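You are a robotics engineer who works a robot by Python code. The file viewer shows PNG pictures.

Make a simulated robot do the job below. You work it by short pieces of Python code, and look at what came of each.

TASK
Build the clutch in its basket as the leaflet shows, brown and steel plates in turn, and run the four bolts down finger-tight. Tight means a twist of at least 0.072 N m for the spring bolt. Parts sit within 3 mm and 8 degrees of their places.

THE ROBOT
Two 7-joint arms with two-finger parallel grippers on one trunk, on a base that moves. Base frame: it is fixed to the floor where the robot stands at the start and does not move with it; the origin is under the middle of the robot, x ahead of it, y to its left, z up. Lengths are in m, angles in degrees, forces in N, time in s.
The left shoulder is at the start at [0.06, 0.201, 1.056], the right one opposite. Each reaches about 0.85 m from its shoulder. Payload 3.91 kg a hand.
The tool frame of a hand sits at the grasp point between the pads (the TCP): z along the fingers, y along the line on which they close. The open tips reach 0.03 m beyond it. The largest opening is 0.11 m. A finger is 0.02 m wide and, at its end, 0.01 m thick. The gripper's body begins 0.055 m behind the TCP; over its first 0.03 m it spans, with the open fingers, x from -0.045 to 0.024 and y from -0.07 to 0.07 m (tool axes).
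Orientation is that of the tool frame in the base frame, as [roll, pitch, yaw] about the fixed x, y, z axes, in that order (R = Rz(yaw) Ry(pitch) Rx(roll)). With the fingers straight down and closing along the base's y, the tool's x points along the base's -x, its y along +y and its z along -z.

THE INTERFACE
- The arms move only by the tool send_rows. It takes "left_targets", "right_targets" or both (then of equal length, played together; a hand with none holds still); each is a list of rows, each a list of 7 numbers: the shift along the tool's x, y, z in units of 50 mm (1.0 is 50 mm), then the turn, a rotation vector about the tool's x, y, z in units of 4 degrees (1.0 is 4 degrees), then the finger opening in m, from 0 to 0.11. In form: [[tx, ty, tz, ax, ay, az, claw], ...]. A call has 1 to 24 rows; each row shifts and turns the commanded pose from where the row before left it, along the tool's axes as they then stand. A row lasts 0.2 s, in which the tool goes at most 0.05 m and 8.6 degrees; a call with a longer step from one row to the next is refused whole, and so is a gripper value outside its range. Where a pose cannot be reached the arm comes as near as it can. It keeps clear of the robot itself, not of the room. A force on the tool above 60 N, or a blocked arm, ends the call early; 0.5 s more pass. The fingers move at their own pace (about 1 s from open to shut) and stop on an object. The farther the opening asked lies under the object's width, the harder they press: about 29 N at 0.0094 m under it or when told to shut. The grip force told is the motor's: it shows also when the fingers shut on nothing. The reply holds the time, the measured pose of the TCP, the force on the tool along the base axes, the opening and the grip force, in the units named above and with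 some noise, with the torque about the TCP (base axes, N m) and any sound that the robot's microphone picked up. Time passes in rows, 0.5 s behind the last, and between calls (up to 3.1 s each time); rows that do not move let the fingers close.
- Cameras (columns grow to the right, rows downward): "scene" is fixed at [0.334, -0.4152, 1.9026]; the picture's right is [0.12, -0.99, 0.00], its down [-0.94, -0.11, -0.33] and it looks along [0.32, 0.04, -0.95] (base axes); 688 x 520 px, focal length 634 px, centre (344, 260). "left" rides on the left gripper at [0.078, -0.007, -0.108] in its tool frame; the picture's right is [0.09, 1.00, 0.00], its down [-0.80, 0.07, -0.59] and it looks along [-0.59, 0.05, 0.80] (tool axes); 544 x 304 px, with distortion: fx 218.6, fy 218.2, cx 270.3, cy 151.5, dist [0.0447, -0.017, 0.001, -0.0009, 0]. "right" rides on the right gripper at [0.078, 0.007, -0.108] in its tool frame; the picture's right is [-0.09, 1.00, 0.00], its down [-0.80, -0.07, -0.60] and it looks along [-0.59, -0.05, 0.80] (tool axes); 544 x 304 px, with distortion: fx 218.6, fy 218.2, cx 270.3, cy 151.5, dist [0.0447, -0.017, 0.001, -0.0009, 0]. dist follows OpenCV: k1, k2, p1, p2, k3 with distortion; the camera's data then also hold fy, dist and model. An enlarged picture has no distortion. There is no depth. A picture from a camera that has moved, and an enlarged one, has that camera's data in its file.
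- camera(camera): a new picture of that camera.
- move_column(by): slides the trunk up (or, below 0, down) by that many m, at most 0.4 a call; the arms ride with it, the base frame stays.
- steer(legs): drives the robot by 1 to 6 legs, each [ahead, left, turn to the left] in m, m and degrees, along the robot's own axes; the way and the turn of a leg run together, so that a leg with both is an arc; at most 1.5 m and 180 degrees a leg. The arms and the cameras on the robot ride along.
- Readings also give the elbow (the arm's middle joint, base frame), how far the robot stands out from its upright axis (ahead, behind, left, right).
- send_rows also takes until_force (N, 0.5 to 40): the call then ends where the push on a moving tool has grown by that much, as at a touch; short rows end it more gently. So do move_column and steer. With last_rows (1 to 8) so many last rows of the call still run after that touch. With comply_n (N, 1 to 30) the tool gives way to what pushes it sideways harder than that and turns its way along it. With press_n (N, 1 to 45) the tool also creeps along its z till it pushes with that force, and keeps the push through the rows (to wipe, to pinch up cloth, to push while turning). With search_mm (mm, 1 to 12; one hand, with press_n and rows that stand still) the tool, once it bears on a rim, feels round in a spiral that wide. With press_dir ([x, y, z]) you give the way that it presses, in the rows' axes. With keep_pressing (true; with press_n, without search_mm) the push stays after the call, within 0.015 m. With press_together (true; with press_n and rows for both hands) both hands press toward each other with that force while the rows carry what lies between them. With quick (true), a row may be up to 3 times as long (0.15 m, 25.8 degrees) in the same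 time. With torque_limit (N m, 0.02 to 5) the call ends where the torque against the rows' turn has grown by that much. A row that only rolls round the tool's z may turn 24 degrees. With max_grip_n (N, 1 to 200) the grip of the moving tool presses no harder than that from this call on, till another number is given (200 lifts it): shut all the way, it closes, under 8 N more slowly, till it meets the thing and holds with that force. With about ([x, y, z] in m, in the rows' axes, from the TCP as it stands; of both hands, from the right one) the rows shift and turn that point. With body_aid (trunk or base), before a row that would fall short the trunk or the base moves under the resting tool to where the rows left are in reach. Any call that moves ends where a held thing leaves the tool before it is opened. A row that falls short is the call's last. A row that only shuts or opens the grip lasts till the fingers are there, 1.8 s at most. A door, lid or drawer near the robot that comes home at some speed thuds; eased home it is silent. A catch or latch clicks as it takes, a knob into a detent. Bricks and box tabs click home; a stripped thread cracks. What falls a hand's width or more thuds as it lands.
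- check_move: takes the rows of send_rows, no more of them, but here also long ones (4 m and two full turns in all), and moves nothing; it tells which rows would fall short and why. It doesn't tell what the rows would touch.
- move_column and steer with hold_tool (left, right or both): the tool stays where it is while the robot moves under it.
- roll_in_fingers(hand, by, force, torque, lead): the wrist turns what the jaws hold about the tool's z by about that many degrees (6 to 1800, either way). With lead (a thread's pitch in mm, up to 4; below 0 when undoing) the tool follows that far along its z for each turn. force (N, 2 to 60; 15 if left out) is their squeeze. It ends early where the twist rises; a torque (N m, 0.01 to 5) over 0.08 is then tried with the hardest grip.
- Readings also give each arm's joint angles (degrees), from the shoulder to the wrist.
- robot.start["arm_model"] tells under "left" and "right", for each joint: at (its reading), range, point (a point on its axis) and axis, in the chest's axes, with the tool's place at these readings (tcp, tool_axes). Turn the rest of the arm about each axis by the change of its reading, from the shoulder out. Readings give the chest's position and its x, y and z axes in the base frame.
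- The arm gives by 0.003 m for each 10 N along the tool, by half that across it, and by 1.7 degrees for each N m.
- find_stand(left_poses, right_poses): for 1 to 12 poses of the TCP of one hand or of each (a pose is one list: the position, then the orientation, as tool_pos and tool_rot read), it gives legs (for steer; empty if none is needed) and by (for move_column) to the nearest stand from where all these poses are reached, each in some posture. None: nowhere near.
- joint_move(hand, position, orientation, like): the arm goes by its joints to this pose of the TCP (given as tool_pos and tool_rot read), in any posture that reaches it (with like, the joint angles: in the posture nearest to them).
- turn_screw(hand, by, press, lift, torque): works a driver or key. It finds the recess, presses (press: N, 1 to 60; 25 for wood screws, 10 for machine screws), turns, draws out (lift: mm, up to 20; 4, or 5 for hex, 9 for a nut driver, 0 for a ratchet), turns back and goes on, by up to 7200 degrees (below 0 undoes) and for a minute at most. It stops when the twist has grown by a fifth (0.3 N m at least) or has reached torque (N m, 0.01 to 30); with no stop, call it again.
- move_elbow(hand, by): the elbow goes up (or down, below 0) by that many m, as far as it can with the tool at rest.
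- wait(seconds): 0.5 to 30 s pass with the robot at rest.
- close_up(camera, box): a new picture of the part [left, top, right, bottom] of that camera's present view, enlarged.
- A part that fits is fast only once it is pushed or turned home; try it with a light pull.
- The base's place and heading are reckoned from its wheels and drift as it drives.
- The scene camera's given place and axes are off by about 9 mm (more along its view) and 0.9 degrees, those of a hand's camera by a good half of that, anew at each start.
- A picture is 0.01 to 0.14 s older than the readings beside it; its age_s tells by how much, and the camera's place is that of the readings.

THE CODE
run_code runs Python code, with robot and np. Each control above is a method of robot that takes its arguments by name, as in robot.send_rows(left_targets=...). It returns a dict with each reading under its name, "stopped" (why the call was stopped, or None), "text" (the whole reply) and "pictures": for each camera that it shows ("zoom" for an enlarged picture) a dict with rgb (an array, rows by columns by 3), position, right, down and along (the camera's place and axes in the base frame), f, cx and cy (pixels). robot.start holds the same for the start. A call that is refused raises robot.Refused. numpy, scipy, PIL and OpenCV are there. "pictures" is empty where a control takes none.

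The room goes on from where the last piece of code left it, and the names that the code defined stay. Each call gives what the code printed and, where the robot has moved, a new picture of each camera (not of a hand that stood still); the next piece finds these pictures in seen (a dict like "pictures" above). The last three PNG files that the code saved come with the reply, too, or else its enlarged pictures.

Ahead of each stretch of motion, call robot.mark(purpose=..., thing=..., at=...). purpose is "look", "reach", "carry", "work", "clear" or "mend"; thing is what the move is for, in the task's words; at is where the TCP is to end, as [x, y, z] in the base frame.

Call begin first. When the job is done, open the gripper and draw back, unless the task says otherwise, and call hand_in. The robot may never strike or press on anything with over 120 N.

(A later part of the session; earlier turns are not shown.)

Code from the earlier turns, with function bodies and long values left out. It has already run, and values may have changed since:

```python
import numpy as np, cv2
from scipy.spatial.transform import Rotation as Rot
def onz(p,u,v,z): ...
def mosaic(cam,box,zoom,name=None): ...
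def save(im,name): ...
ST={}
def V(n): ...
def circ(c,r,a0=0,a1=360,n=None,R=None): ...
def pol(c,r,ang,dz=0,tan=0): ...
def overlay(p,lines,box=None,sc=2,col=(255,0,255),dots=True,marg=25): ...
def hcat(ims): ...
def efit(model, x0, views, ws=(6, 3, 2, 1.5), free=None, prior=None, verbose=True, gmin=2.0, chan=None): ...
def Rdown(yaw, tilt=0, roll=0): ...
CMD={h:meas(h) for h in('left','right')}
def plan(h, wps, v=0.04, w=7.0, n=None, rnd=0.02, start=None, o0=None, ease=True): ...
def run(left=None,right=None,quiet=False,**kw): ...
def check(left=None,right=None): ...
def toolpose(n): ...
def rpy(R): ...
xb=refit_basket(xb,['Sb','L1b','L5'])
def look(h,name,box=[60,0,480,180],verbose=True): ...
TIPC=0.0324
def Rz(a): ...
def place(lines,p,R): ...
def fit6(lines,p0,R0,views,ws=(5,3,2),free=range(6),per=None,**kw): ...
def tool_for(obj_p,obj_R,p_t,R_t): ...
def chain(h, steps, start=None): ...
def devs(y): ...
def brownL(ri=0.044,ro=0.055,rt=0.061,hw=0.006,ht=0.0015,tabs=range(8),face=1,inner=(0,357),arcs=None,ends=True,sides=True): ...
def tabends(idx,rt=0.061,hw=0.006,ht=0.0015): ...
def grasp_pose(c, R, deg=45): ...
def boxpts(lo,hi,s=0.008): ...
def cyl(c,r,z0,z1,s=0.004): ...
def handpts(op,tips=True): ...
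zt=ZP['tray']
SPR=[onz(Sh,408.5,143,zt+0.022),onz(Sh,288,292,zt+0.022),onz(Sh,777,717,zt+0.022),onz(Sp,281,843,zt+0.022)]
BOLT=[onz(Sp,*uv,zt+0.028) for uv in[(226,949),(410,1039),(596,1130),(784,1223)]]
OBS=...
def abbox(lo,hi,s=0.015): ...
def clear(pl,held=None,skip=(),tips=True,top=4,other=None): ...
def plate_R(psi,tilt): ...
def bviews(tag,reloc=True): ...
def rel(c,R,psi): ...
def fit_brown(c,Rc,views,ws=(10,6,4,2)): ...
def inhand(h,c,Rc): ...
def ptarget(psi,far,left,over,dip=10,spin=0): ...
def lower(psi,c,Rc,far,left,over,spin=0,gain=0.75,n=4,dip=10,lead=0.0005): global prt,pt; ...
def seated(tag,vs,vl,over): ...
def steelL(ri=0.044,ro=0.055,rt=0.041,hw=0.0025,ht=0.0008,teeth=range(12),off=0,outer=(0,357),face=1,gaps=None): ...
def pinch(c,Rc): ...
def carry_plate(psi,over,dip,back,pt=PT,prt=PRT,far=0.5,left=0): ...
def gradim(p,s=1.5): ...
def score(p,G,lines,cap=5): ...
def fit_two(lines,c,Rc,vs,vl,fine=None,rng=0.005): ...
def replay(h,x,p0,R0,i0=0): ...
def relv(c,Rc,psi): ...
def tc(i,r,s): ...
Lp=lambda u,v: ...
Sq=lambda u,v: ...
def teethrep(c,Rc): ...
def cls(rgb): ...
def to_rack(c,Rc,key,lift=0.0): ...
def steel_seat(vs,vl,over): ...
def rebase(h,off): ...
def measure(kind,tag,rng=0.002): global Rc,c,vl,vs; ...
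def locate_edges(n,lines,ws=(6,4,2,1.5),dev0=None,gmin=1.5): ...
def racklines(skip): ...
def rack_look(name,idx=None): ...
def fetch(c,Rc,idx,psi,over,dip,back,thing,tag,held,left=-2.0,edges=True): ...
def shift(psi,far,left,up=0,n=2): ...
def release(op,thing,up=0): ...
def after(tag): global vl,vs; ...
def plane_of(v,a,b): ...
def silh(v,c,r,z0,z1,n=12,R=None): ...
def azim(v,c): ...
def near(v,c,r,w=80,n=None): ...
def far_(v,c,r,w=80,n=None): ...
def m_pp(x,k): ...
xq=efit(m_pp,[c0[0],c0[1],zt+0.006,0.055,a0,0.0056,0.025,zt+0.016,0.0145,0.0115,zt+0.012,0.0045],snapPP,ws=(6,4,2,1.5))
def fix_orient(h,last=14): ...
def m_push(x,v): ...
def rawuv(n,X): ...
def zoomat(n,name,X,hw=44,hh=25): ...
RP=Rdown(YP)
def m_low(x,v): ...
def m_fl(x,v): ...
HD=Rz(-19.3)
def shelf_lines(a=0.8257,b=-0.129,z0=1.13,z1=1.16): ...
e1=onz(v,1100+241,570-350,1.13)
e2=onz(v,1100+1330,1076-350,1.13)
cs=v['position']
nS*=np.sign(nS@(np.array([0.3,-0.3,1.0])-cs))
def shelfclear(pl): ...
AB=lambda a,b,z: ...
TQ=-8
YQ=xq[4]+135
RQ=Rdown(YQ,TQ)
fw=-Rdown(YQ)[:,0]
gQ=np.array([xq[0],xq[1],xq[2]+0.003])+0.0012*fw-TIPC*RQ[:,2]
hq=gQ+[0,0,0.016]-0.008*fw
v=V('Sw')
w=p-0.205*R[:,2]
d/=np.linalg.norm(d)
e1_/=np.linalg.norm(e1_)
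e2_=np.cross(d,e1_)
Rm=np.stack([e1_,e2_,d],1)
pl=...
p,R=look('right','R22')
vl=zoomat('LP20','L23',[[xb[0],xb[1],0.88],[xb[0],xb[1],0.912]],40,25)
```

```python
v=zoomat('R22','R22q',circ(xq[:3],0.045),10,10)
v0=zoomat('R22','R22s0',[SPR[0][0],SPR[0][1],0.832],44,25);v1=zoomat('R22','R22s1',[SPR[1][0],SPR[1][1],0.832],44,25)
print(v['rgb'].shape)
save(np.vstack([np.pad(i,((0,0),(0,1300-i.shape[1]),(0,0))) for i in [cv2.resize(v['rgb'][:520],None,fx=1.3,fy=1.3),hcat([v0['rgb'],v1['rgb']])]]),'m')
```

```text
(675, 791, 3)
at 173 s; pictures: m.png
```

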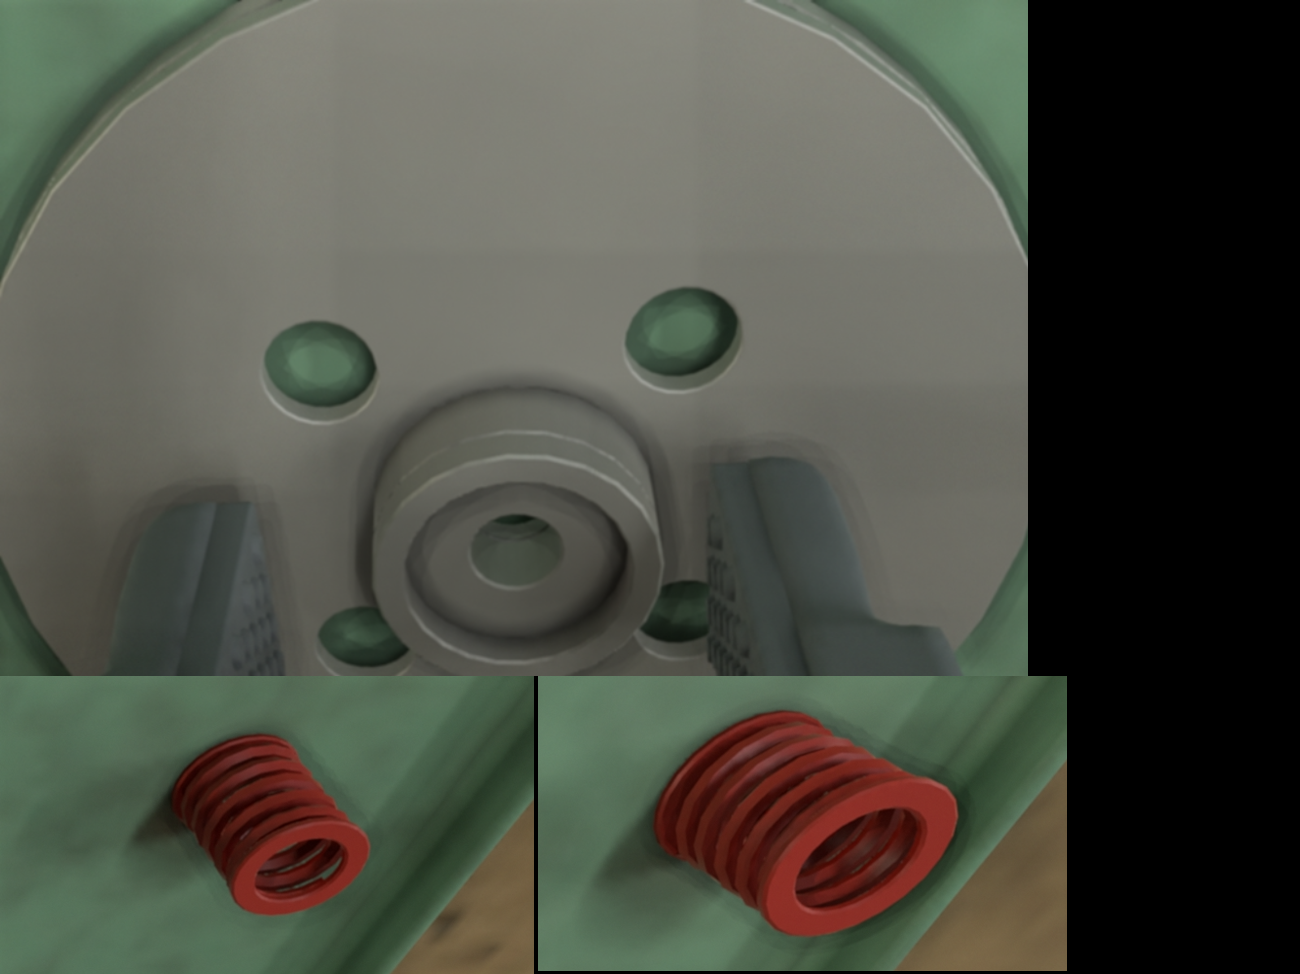

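```python
p,R=toolpose('R22');rebase('right',(p-CMD['right'][0])*[1,0.85,1])
pl=plan('right',[(gQ+[0,0,0.0005],RQ,0.035)],n=3)
pl+=[(pl[-1][0],RQ,0.0)]*4
r=run(right=pl,max_grip_n=40)
p,R=look('right','R23');print('true-cmd',(p-CMD['right'][0])*1e3,np.degrees(Rot.from_matrix(R@CMD['right'][1].T).as_rotvec()))
v=zoomat('R23','R23q',circ(xq[:3],0.055),8,8)
# plate model: origin in the top face, holes at 0,90,..
def PPL(v,c,Rc,holes=(0,1,2,3)):
    a=azim(v,c)-np.degrees(np.arctan2(Rc[1,0],Rc[0,0]))
    return [circ([0,0,0],xq[3],a-120,a+120,70),circ([0,0,xq[7]-xq[2]],xq[8],a-40,a+40,12),circ([0,0,xq[7]-xq[2]],xq[9],a-180,a+170,24)]+[circ(pol([0,0,0],xq[6],90*i),xq[5],0,340,18) for i in holes]
cQ,RcQ=xq[:3].copy(),Rz(xq[4])
L=PPL(v,cQ,RcQ,(1,2));cQ,RcQ=fit6(L,cQ,RcQ,[v],ws=(8,4,2),free=[0,1,5]);print(cQ-xq[:3],rpy(RcQ))
save(overlay(v,place(L,cQ,RcQ),sc=1.3),'m')
```

```text
t 175.4 stopped: None {'left_mean force': [0.05, -0.02, 0.0], 'right_mean force': [-0.2, 0.33, -0.14], "right joints allow a turn about the tool's z of": [210.0, -200.0]}
  right pos [0.7108, -0.4811, 0.8632] rot [-179.8, 8.0, 168.7] F [0.1, 0.5, -0.4] T [-0.02, 0.05, 0.01] open 0.0285 grip 28.9 
    q [10.2, 51.9, 13.1, 76.6, -39.2, 49.5, 13.3] elbow [0.4161, -0.4787, 1.2348] err [ 1.   1.7 -0.1] chest z 1.055
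R23 n 73 dev [-2.5   0.6  -0.03 -0.19  1.3   1.04] sd [0.06 0.08 0.05 0.69 0.76 0.42] tool [ 709.87 -482.56  862.86] [-179.82    8.07  168.73]
true-cmd [ 0.081   0.2325 -0.4656] [-0.1868 -0.0355  0.0954]
fit: n 136, med 0.60 px, inliers 0.68
[0.0001 0.0001 0.    ] [ 0.      0.     33.5057]
at 175 s; pictures: scene, right, m.png
```

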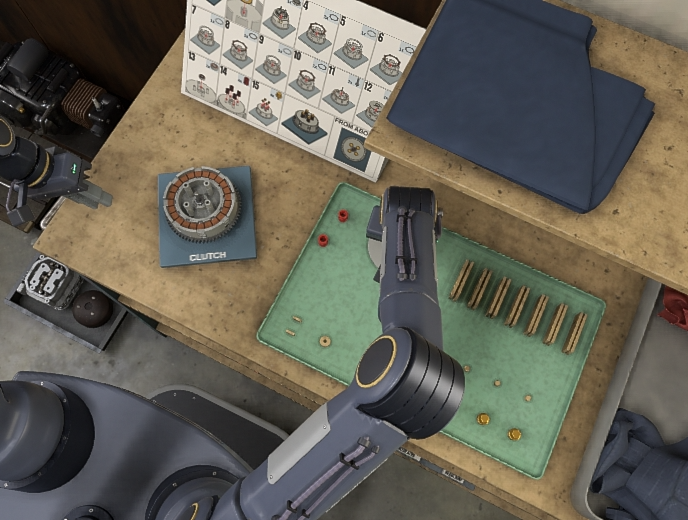

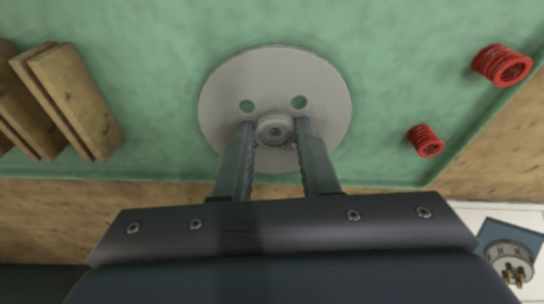

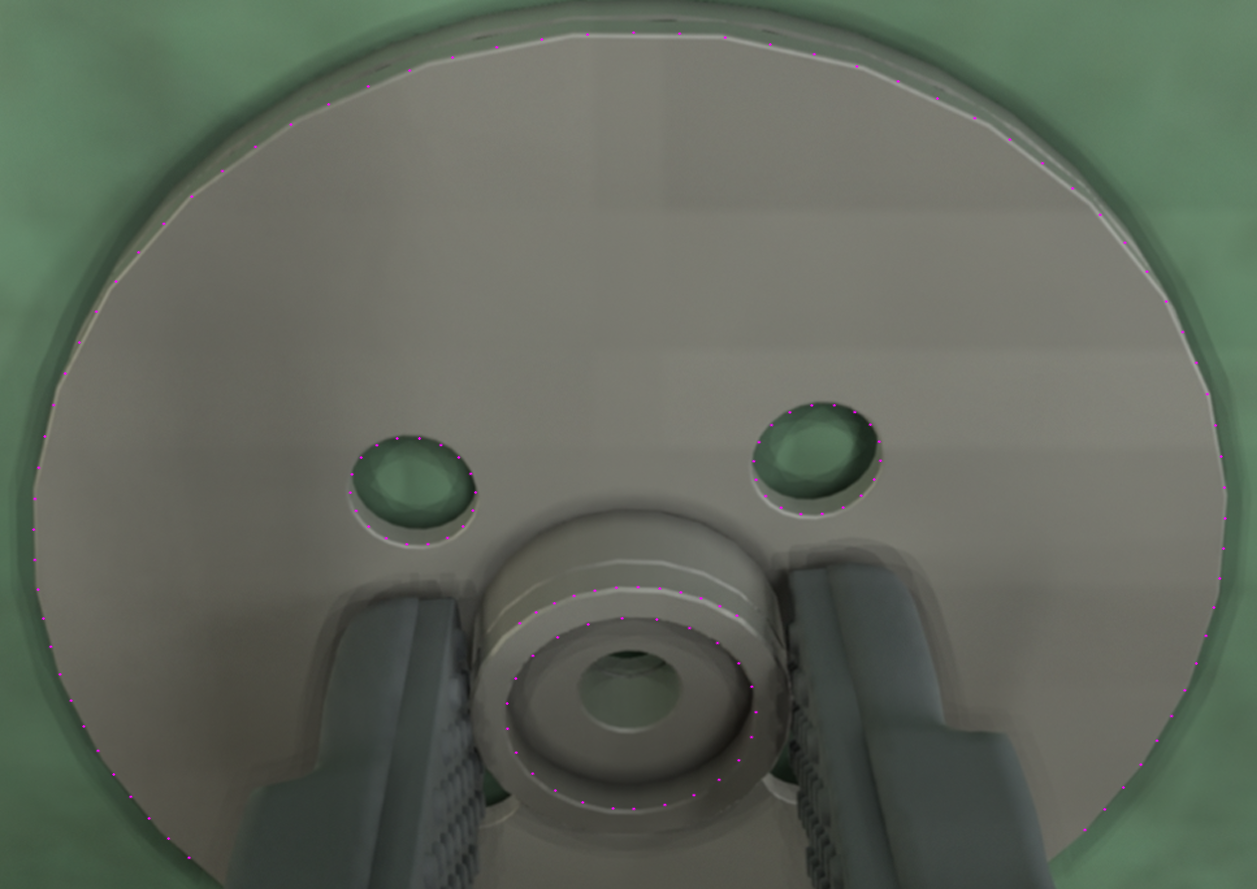

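```python
pQt,RQt=R.T@(cQ-p),R.T@RcQ;print(pQt*1e3)
mosaic('scene',[160,160,245,240],6,'Spost');look('left','LP24',box=[0,0,480,150])
vl=zoomat('LP24','L24',circ([xb[0],xb[1],0.911],0.032),10,10)
def m_posts(x,k=0,ks=range(4)):
    return [circ(pol([x[0],x[1],x[2]],x[3],x[4]+90*i),r_,0,340,18) for i in ks for r_ in(x[5],x[6])]
xh=np.array([xb[0]-0.0001,xb[1]-0.00035,0.911,0.02507,57.7,0.0047,0.0028])
vs=[V('Spost'),vl,V('R19'),V('R21')];KS=[range(4),range(4),(0,1,2),(0,1,2)]
xh=efit(lambda x,k:m_posts(x,k,KS[k]),xh,vs,ws=(3,2,1.5));print((xh[:3]-[xb[0],xb[1],0])*1e3,xh[3:])
save(hcat([overlay(w,m_posts(xh)+[circ([xb[0],xb[1],0.9112],0.0026)],sc=s) for w,s in zip(vs[:3],(2.5,1.5,2))]),'m')
```

```text
[ 1.5982 -0.0147 35.244 ]
LP24 n 164 dev [-1.01  1.57 -0.35  0.78 -2.09  0.26] sd [0.08 0.03 0.06 0.18 0.61 0.1 ] tool [710.41  47.01 913.55] [-155.01   -0.09 -175.02]
fit: n 406, med 0.35 px, inliers 0.75
[  0.029   -0.1674 910.9892] [ 0.0251 57.7931  0.005   0.0027]
at 175 s; pictures: m.png
```

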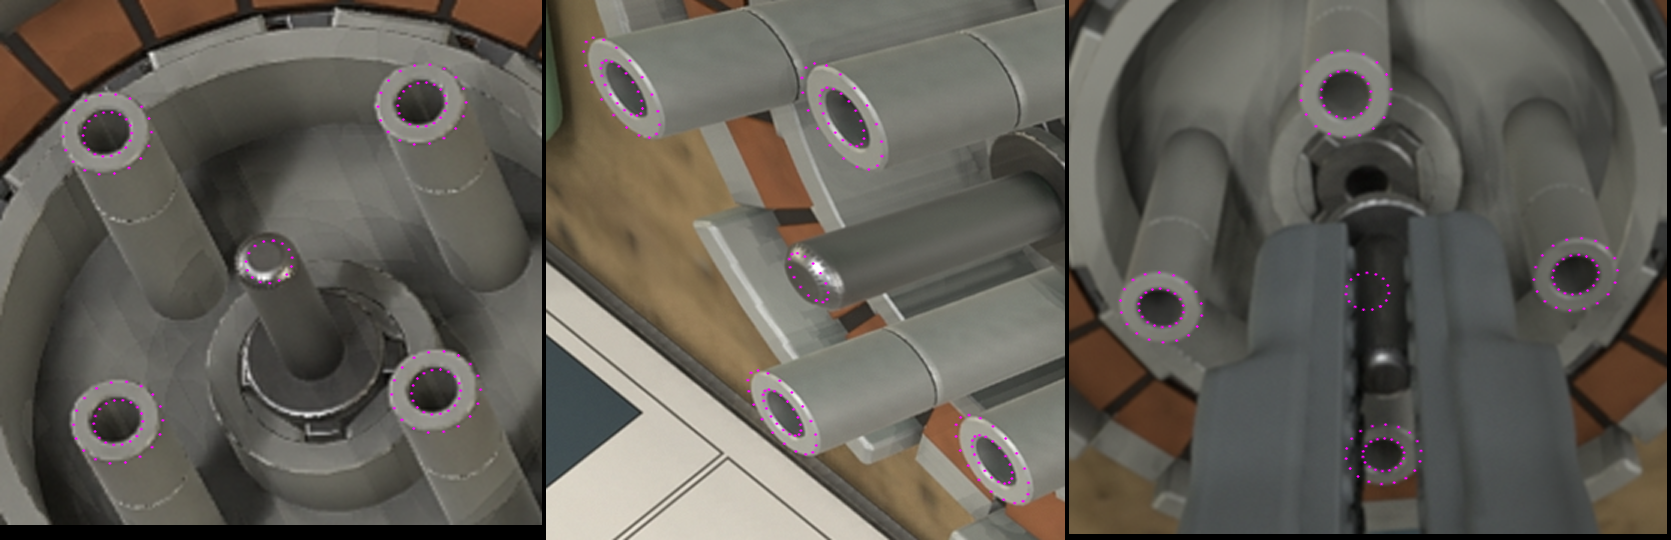

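```python
p,R=toolpose('R23');CMD['right']=(p,RQ)
# in-hand pose against the commanded orientation
pQc,RQc=RQ.T@(cQ-p),RQ.T@RcQ
OBS.pop('pp',None)
TH=lambda c,ang:tool_for(np.array(c,float),Rz(ang),pQc,RQc)
cH=lambda z:np.array([xh[0],xh[1],z])
wp=[TH(cQ+[0,0,0.016]-0.006*fw,33.5),TH(AB(0.795,-0.195,0.876),36),TH(AB(0.752,-0.03,0.926),50),TH(cH(0.932)+[-0.003,-0.03,0],57),TH(cH(0.930),xh[4]),TH(cH(0.9185),xh[4])]
pl=plan('right',[(a,b,0) for a,b in wp],v=0.033,rnd=0.008)
held=pQc+np.vstack([circ([0,0,-0.0069],0.055,0,360,60),circ([0,0,-0.003],0.035,0,360,40),circ([0,0,-0.003],0.015,0,360,20)])@RQc.T
pl6=[(a,b,0.0285) for a,b,c in pl]
shelfclear(pl);clear(pl6,held,other='left',top=8);check(right=pl);print([np.round(q[0],3) for q in pl]);print(rpy(pl[-1][1]))
```

```text
shelf clearance mm [ 15.  20.  28.  32.  35.  38.  41.  44.  47. 200. 200. 200. 200. 200. 200.]
clearance: [(('hand', 'shelf'), 2, 0), (('held', 'posts'), 7, 14), (('hand', 'posts'), 10, 14), (('held', 'bench'), 10, 0), (('held', 'push'), 13, 14), (('hand', 'push'), 16, 14), (('hand', 'bench'), 19, 0), (('held', 'basket'), 21, 14)]
right 15 rows: every row is in reach
[array([ 0.706, -0.482,  0.873]), array([ 0.696, -0.468,  0.891]), array([ 0.684, -0.447,  0.91 ]), array([ 0.685, -0.418,  0.919]), array([ 0.687, -0.388,  0.928]), array([ 0.69 , -0.359,  0.937]), array([ 0.692, -0.329,  0.946]), array([ 0.695, -0.299,  0.954]), array([ 0.699, -0.27 ,  0.961]), array([ 0.707, -0.24 ,  0.963]), array([ 0.716, -0.21 ,  0.965]), array([ 0.724, -0.18 ,  0.966]), array([ 0.731, -0.15 ,  0.966]), array([ 0.733, -0.132,  0.961]), array([ 0.733, -0.131,  0.954])]
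[ 180.       8.    -167.104]
at 175 s; pictures: scene
```

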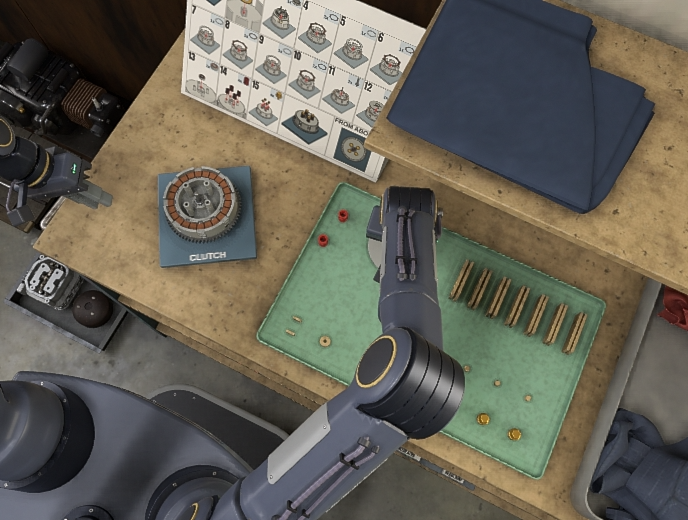

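```python
robot.mark(purpose='carry',thing='pressure plate',at=[float(x) for x in pl[-1][0]])
r=run(right=pl)
def ppviews(tag,c,Rc):
    p,R=look('right','RP'+tag,verbose=False);look('left','LP'+tag,box=[0,0,480,150],verbose=False)
    vr=zoomat('RP'+tag,'R'+tag,circ(c,0.057),8,8);vl=zoomat('LP'+tag,'L'+tag,np.vstack([circ(c,0.057),circ(c-[0,0,0.02],0.057)]),8,8)
    return p,R,vr,vl
p,R,vr,vl=ppviews('q1',cH(0.918),None)
c,Rc=p+R@pQt,R@RQt;print('by tool',(c-cH(0.911))*1e3,rpy(Rc))
Lr=PPL(vr,c,Rc,(1,2));Ll=[circ([0,0,0],xq[3],0,355,100)]+[circ(pol([0,0,0],xq[6],90*i),xq[5],0,340,18) for i in(0,1,2)]
c,Rc=fit6(None,c,Rc,[vr,vl],ws=(6,3,2),per=[Lr,Ll]);print('fit',(c-cH(0.911))*1e3,rpy(Rc))
save(hcat([overlay(vr,place(Lr,c,Rc)+m_posts(xh,0,(1,2)),sc=1),overlay(vl,place(Ll,c,Rc),sc=0.9)]),'m')
```

```text
t 178.8 stopped: None {"right joints allow a turn about the tool's z of": [200.0, -210.0]}
  right pos [0.7342, -0.133, 0.9556] rot [179.7, 7.9, -167.0] F [-0.4, 0.5, -1.7] T [-0.02, 0.01, 0.03] open 0.0285 grip 28.7 
    q [-24.7, 58.4, 22.1, 71.4, -40.0, 63.3, 26.1] elbow [0.473, -0.3201, 1.2654] err [ 1. -2.  2.] chest z 1.0564
by tool [0.0473 0.0034 9.6688] [ 0.4713 -0.1709 57.852 ]
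fit: n 282, med 0.54 px, inliers 0.68
fit [-0.0002  0.0073  9.5763] [ 0.4043 -0.0414 57.8228]
at 179 s; pictures: scene, right, m.png
```

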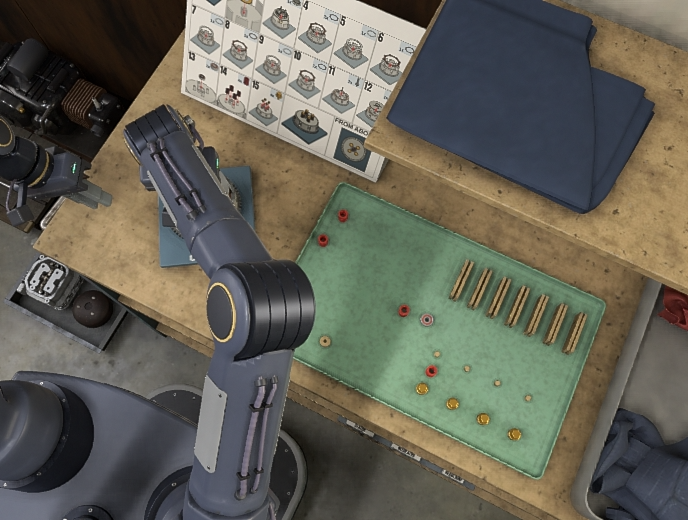

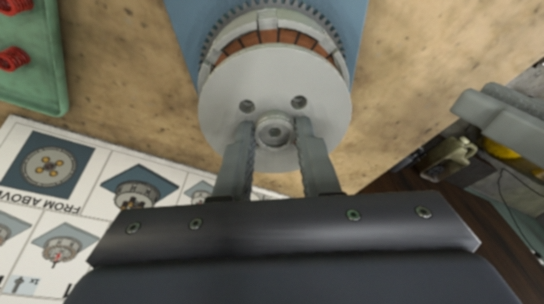

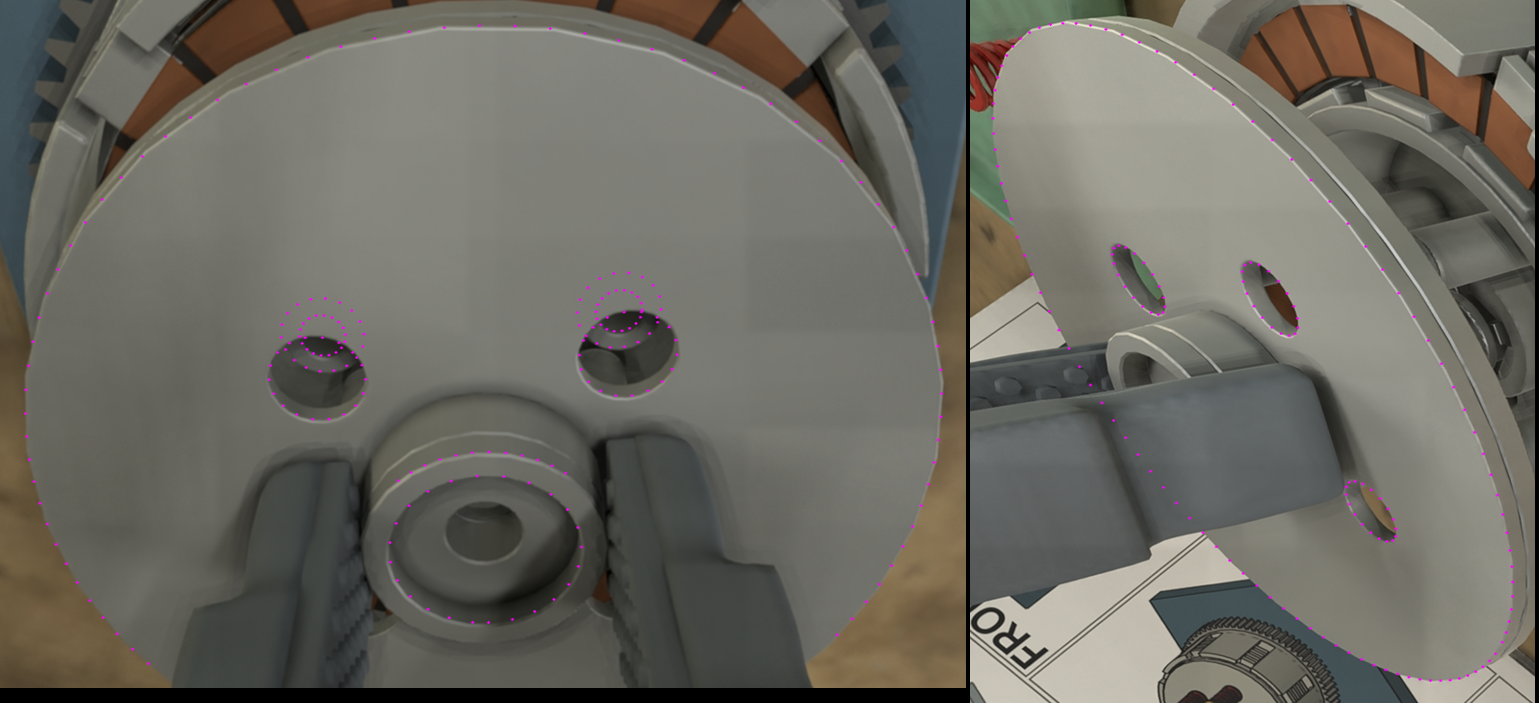

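```python
RQ2=CMD['right'][1];tg=CMD['right'][0]+[0,0,-0.0052]
r=run(right=plan('right',[(tg,RQ2,0)],n=2,ease=False)+[(tg,RQ2,0)],quiet=True)
def ppfit(tag,z):
    p,R,vr,vl=ppviews(tag,cH(z),None)
    c,Rc=p+R@pQt,R@RQt;print('by tool',(c-cH(0.911))*1e3,rpy(Rc),'F',ST['right_force'],'T',ST['right_wrist_torque'])
    c,Rc=fit6(None,c,Rc,[vr,vl],ws=(4,3,2),per=[Lr,Ll]);print('fit',(c-cH(0.911))*1e3,rpy(Rc))
    save(hcat([overlay(vr,place(Lr,c,Rc)+m_posts(xh,0,(1,2)),sc=1),overlay(vl,place(Ll,c,Rc),sc=0.9)]),'m');return c,Rc
c,Rc=ppfit('q2',0.915)
```

```text
by tool [0.0816 0.9987 3.5862] [ 0.4865 -0.197  57.8695] F [-0.3, 0.2, -1.7] T [-0.04, -0.02, 0.03]
fit: n 283, med 0.50 px, inliers 0.72
fit [0.0581 1.0102 3.5323] [ 0.4185 -0.0655 57.8408]
at 180 s; pictures: scene, right, m.png
```

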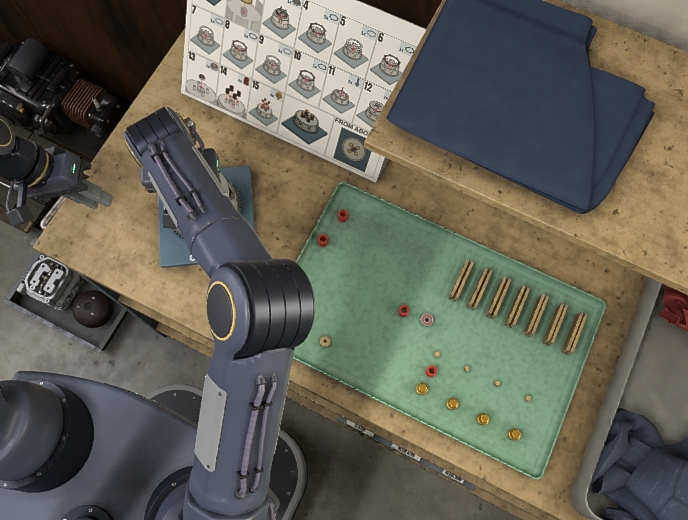

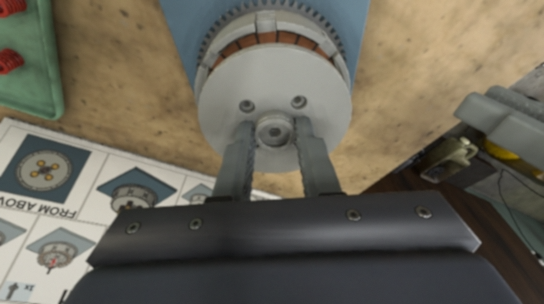

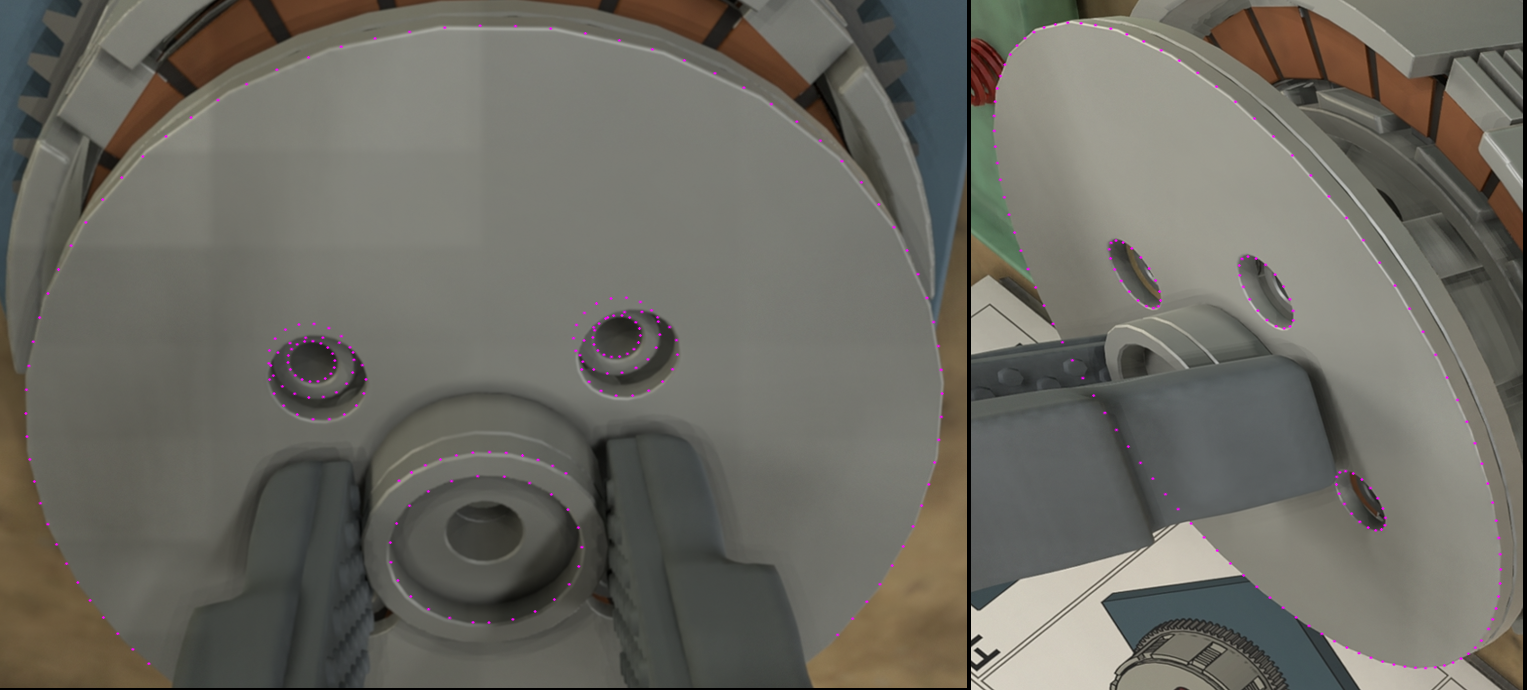

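```python
def corr_obj(h,c,Rc,ct,Rt,p_t,g=0.85,gr=0.85):
    # shift and turn the commanded pose so that the held thing goes from (c,Rc) to (ct,Rt)
    p0,R0=CMD[h];dR=Rot.from_rotvec(gr*Rot.from_matrix(Rt@Rc.T).as_rotvec()).as_matrix();R1=dR@R0
    return p0+R0@p_t+g*(ct-c)-R1@p_t,R1
tg,RQ2=corr_obj('right',c,Rc,cH(c[2]),Rz(xh[4]),pQt)
r=run(right=[(tg,RQ2,0)]*2,quiet=True)
c,Rc=ppfit('q3',0.915)
```

```text
by tool [-0.3936  0.1929  3.4444] [-0.1535 -0.0675 57.8231] F [0.5, 0.2, -1.4] T [0.0, 0.02, 0.03]
fit: n 282, med 0.51 px, inliers 0.69
fit [-0.3821  0.2245  3.306 ] [-0.1797  0.0616 57.8492]
at 180 s; pictures: scene, m.png
```

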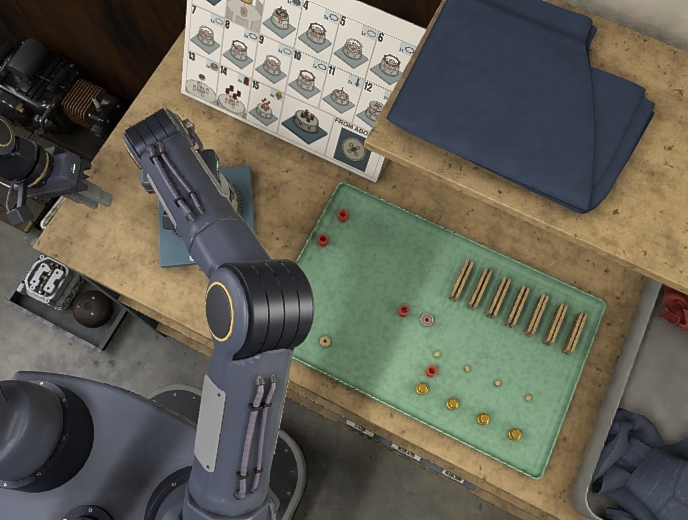

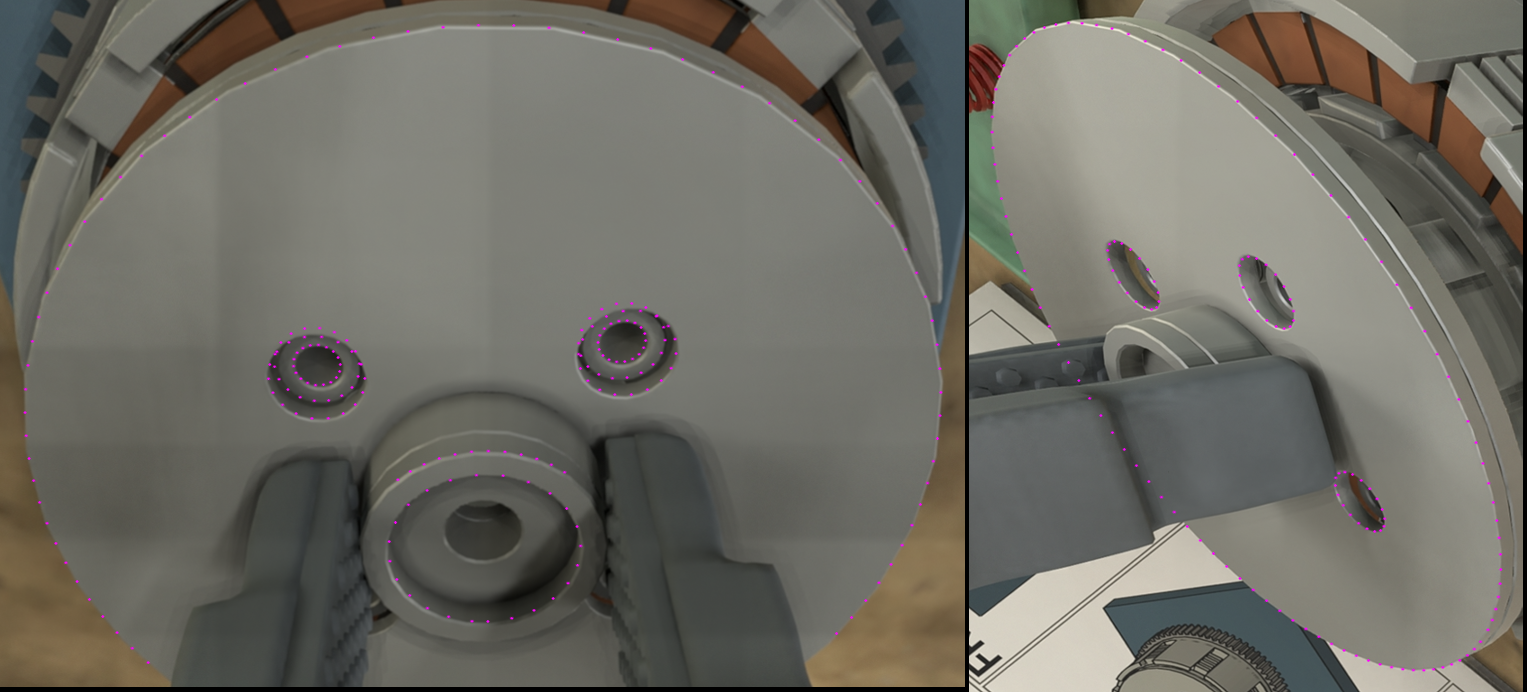

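```python
p0=CMD['right'][0]+[0.0003,-0.0002,0];D=c[2]-0.8923;print(D)
pl=chain('right',[(p0+[0,0,-0.002],RQ2,0,2),(p0+[0,0,-D+0.003],RQ2,0,4),(p0+[0,0,-D-0.0015],RQ2,0,2)])
robot.mark(purpose='carry',thing='pressure plate',at=[float(x) for x in p0+[0,0,-D]])
r=run(right=pl,until_force=6)
c,Rc=ppfit('q4',0.895)
```

```text
0.022006005922090566
t 182.2 stopped: None {"right joints allow a turn about the tool's z of": [200.0, -210.0]}
  right pos [0.7334, -0.1323, 0.9274] rot [-179.7, 8.3, -167.0] F [-0.9, -1.6, 3.0] T [-0.01, -0.04, 0.01] open 0.0285 grip 29.4 
    q [-24.0, 60.5, 21.6, 73.3, -42.6, 59.7, 28.1] elbow [0.4806, -0.3164, 1.2518] err [ 0.1 -0.4  2.5] chest z 1.0558
by tool [  0.1519  -0.2447 -19.1509] [-0.279  -0.1359 57.8472] F [-0.9, -1.6, 3.0] T [-0.01, -0.04, 0.01]
fit: n 239, med 0.42 px, inliers 0.71
fit [  0.0676  -0.2522 -19.2292] [ 0.0678  0.3146 58.0952]
at 182 s; pictures: scene, right, m.png
```

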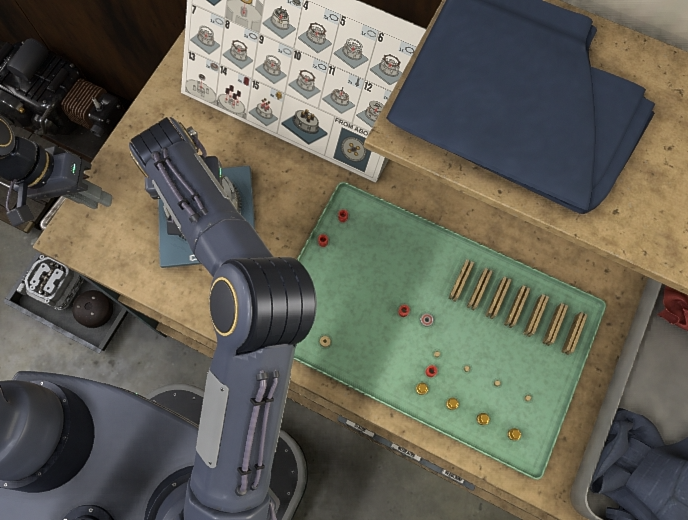

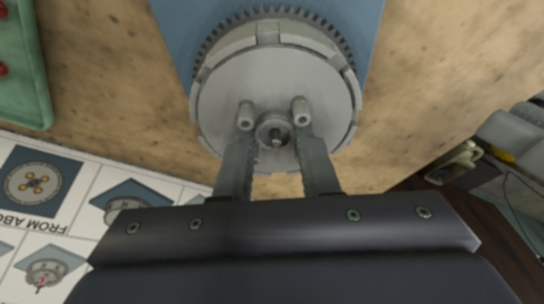

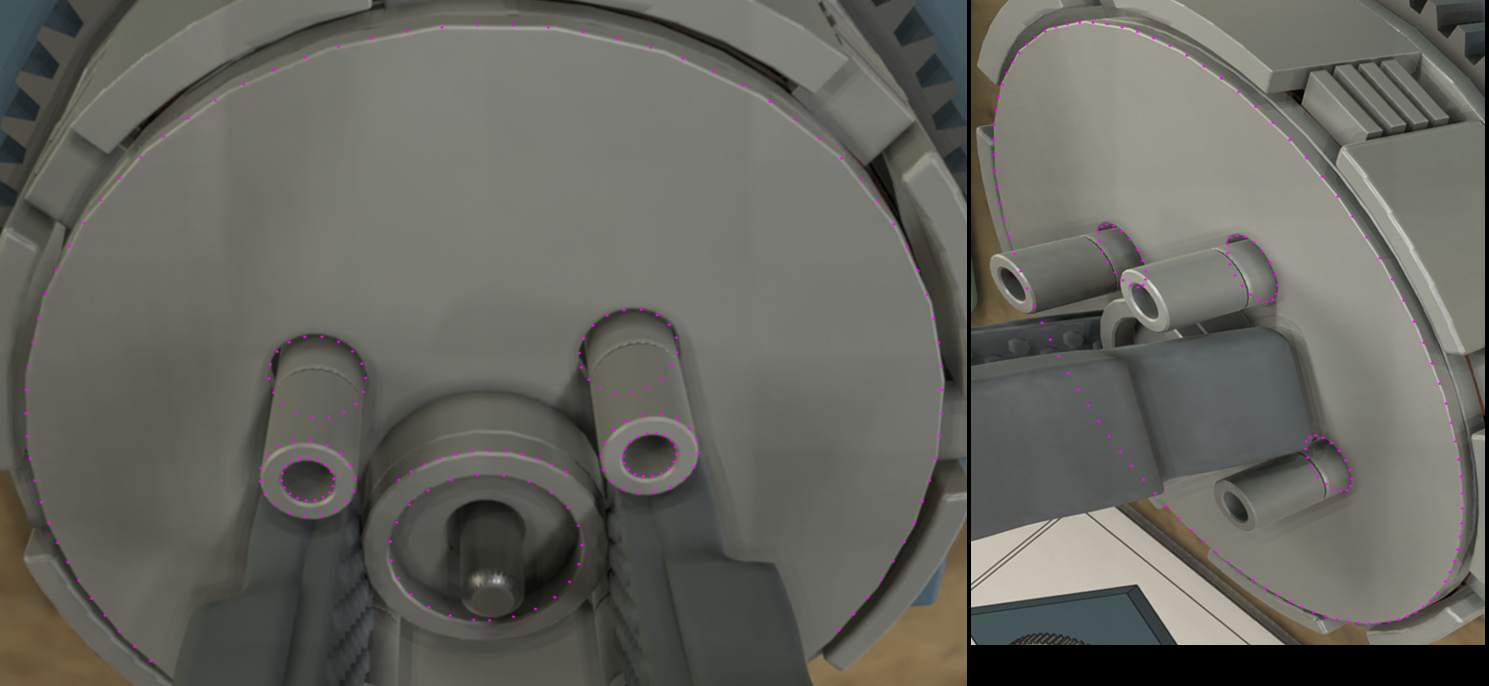

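```python
ZQ=c[2];cQf=c.copy()
mosaic('scene',[305,195,365,255],6,'Ss01');mosaic('scene',[385,290,535,450],6,'Ssb')
def m_spr(x,v,bottom=True):
    c=[x[0],x[1],x[2]]
    L=[circ(c,x[3],0,350,30),circ(c,x[4],0,350,24)]
    if bottom: L+=[near(v,[x[0],x[1],zt],x[3],60,10)]
    return L
XS=[];ims=[]
for i,names in enumerate([['Ss01','R22s0'],['Ss01','R22s1']]):
    vs=[V(n) for n in names]
    x=np.array([SPR[i][0],SPR[i][1],zt+0.022,0.0085,0.0056])
    x=efit(lambda x,k:m_spr(x,vs[k]),x,vs,ws=(10,6,3,2));print(x*1e3,(x[2]-zt)*1e3);XS.append(x)
    ims+=[overlay(w,m_spr(x,w),sc=s) for w,s in zip(vs,(3,1.7))]
save(hcat(ims),'m');save(V('Ssb'),'m2')
```

```text
fit: n 84, med 0.46 px, inliers 0.64
[ 757.2275 -377.8505  843.0216    8.0596    5.8798] 22.179780947619744
fit: n 89, med 0.69 px, inliers 0.54
[ 705.7586 -347.8396  843.37      8.0779    5.7005] 22.528158699774536
at 182 s; pictures: m.png, m2.png
```

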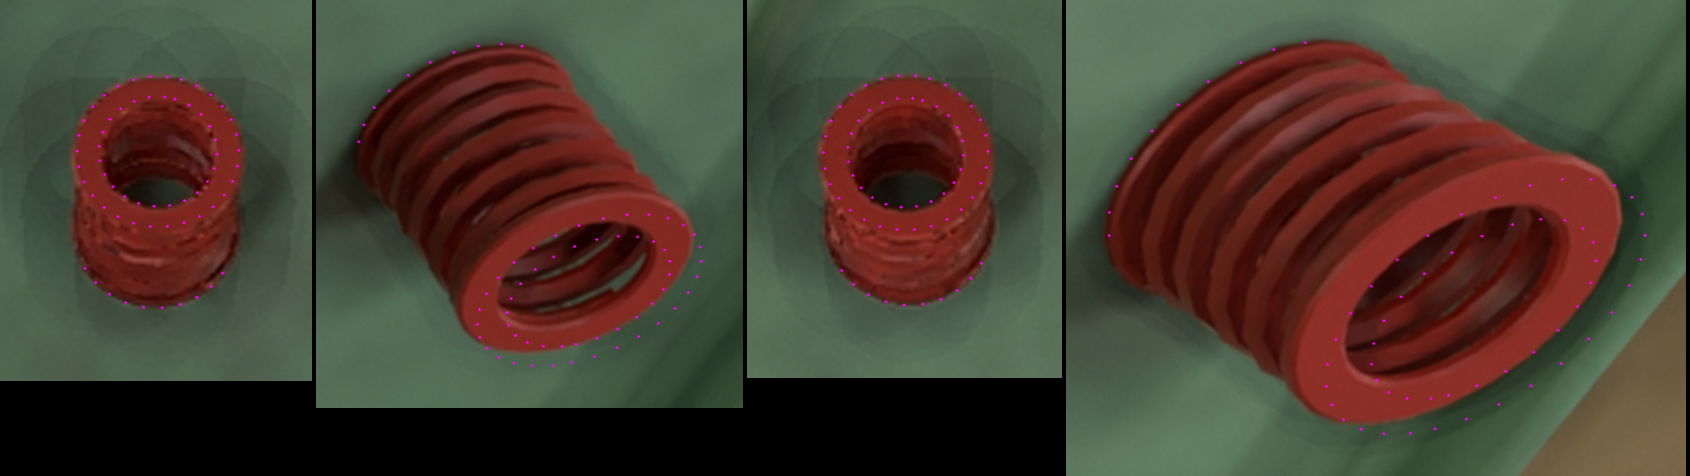

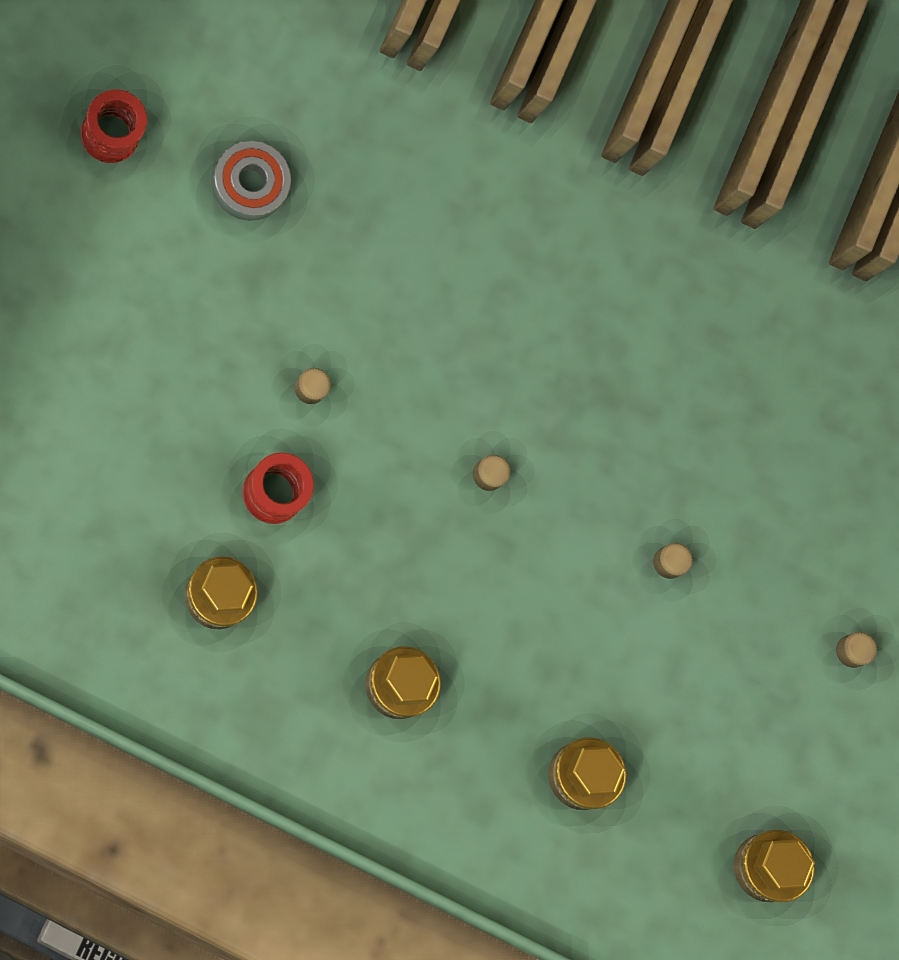

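```python
XS=[];ims=[]
for i,names in enumerate([['Ss01','R22s0'],['Ss01','R22s1'],['Ssb'],['Ssb','R17']]):
    vs=[V(n) for n in names]
    x=np.array([SPR[i][0],SPR[i][1],zt+0.0193,0.0084,0.0054])
    if i>=2: x[2:]=XS[1][2:];x[:2]=onz(vs[0],*[(117,117),(283,481)][i-2],x[2])[:2]
    x=efit(lambda x,k:m_spr(x,vs[k],i<2),x,vs,ws=(6,3,2),free=None if i<2 else [0,1]);print(x*1e3,(x[2]-zt)*1e3);XS.append(x)
    ims+=[overlay(w,m_spr(x,w),sc=s,marg=12) for w,s in zip(vs,(2.5,1.4 if i<2 else 2.5))]
v=V('Ssb')
def m_brg(x): return [circ(x[:3],r_,0,350,30) for r_ in x[3:]]
xg=np.r_[onz(v,253,178,zt+0.007),0.0108,0.0087,0.0060,0.0041]
xg=efit(lambda x,k:m_brg(x),xg,[v],ws=(3,2),free=[0,1,3,4,5,6]);print('brg',xg*1e3)
im2=[overlay(v,m_brg(xg),sc=4,marg=12)]
w=V('R17');im2.append(overlay(w,[circ([b[0],b[1],zt+0.028],0.007) for b in BOLT[:3]],sc=3))
a,b=hcat(ims),hcat(im2);W=max(a.shape[1],b.shape[1])
save(np.vstack([np.pad(i,((0,0),(0,W-i.shape[1]),(0,0))) for i in(a,b)]),'m')
```

```text
fit: n 124, med 0.32 px, inliers 0.84
[ 757.7843 -377.6365  840.4004    8.5852    5.5318] 19.558530130062145
fit: n 128, med 0.34 px, inliers 0.84
[ 706.1438 -347.6019  840.5143    8.5997    5.5675] 19.672470418303668
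fit: n 54, med 0.19 px, inliers 0.94
[ 594.5515 -502.1957  840.5143    8.5997    5.5675] 19.672470418303668
fit: n 52, med 0.15 px, inliers 0.98
[ 496.4011 -556.6262  840.5143    8.5997    5.5675] 19.672470418303668
fit: n 120, med 0.16 px, inliers 1.00
brg [ 584.8391 -543.6198  827.8418   10.945     8.7717    6.2019    4.0101]
at 182 s; pictures: m.png
```

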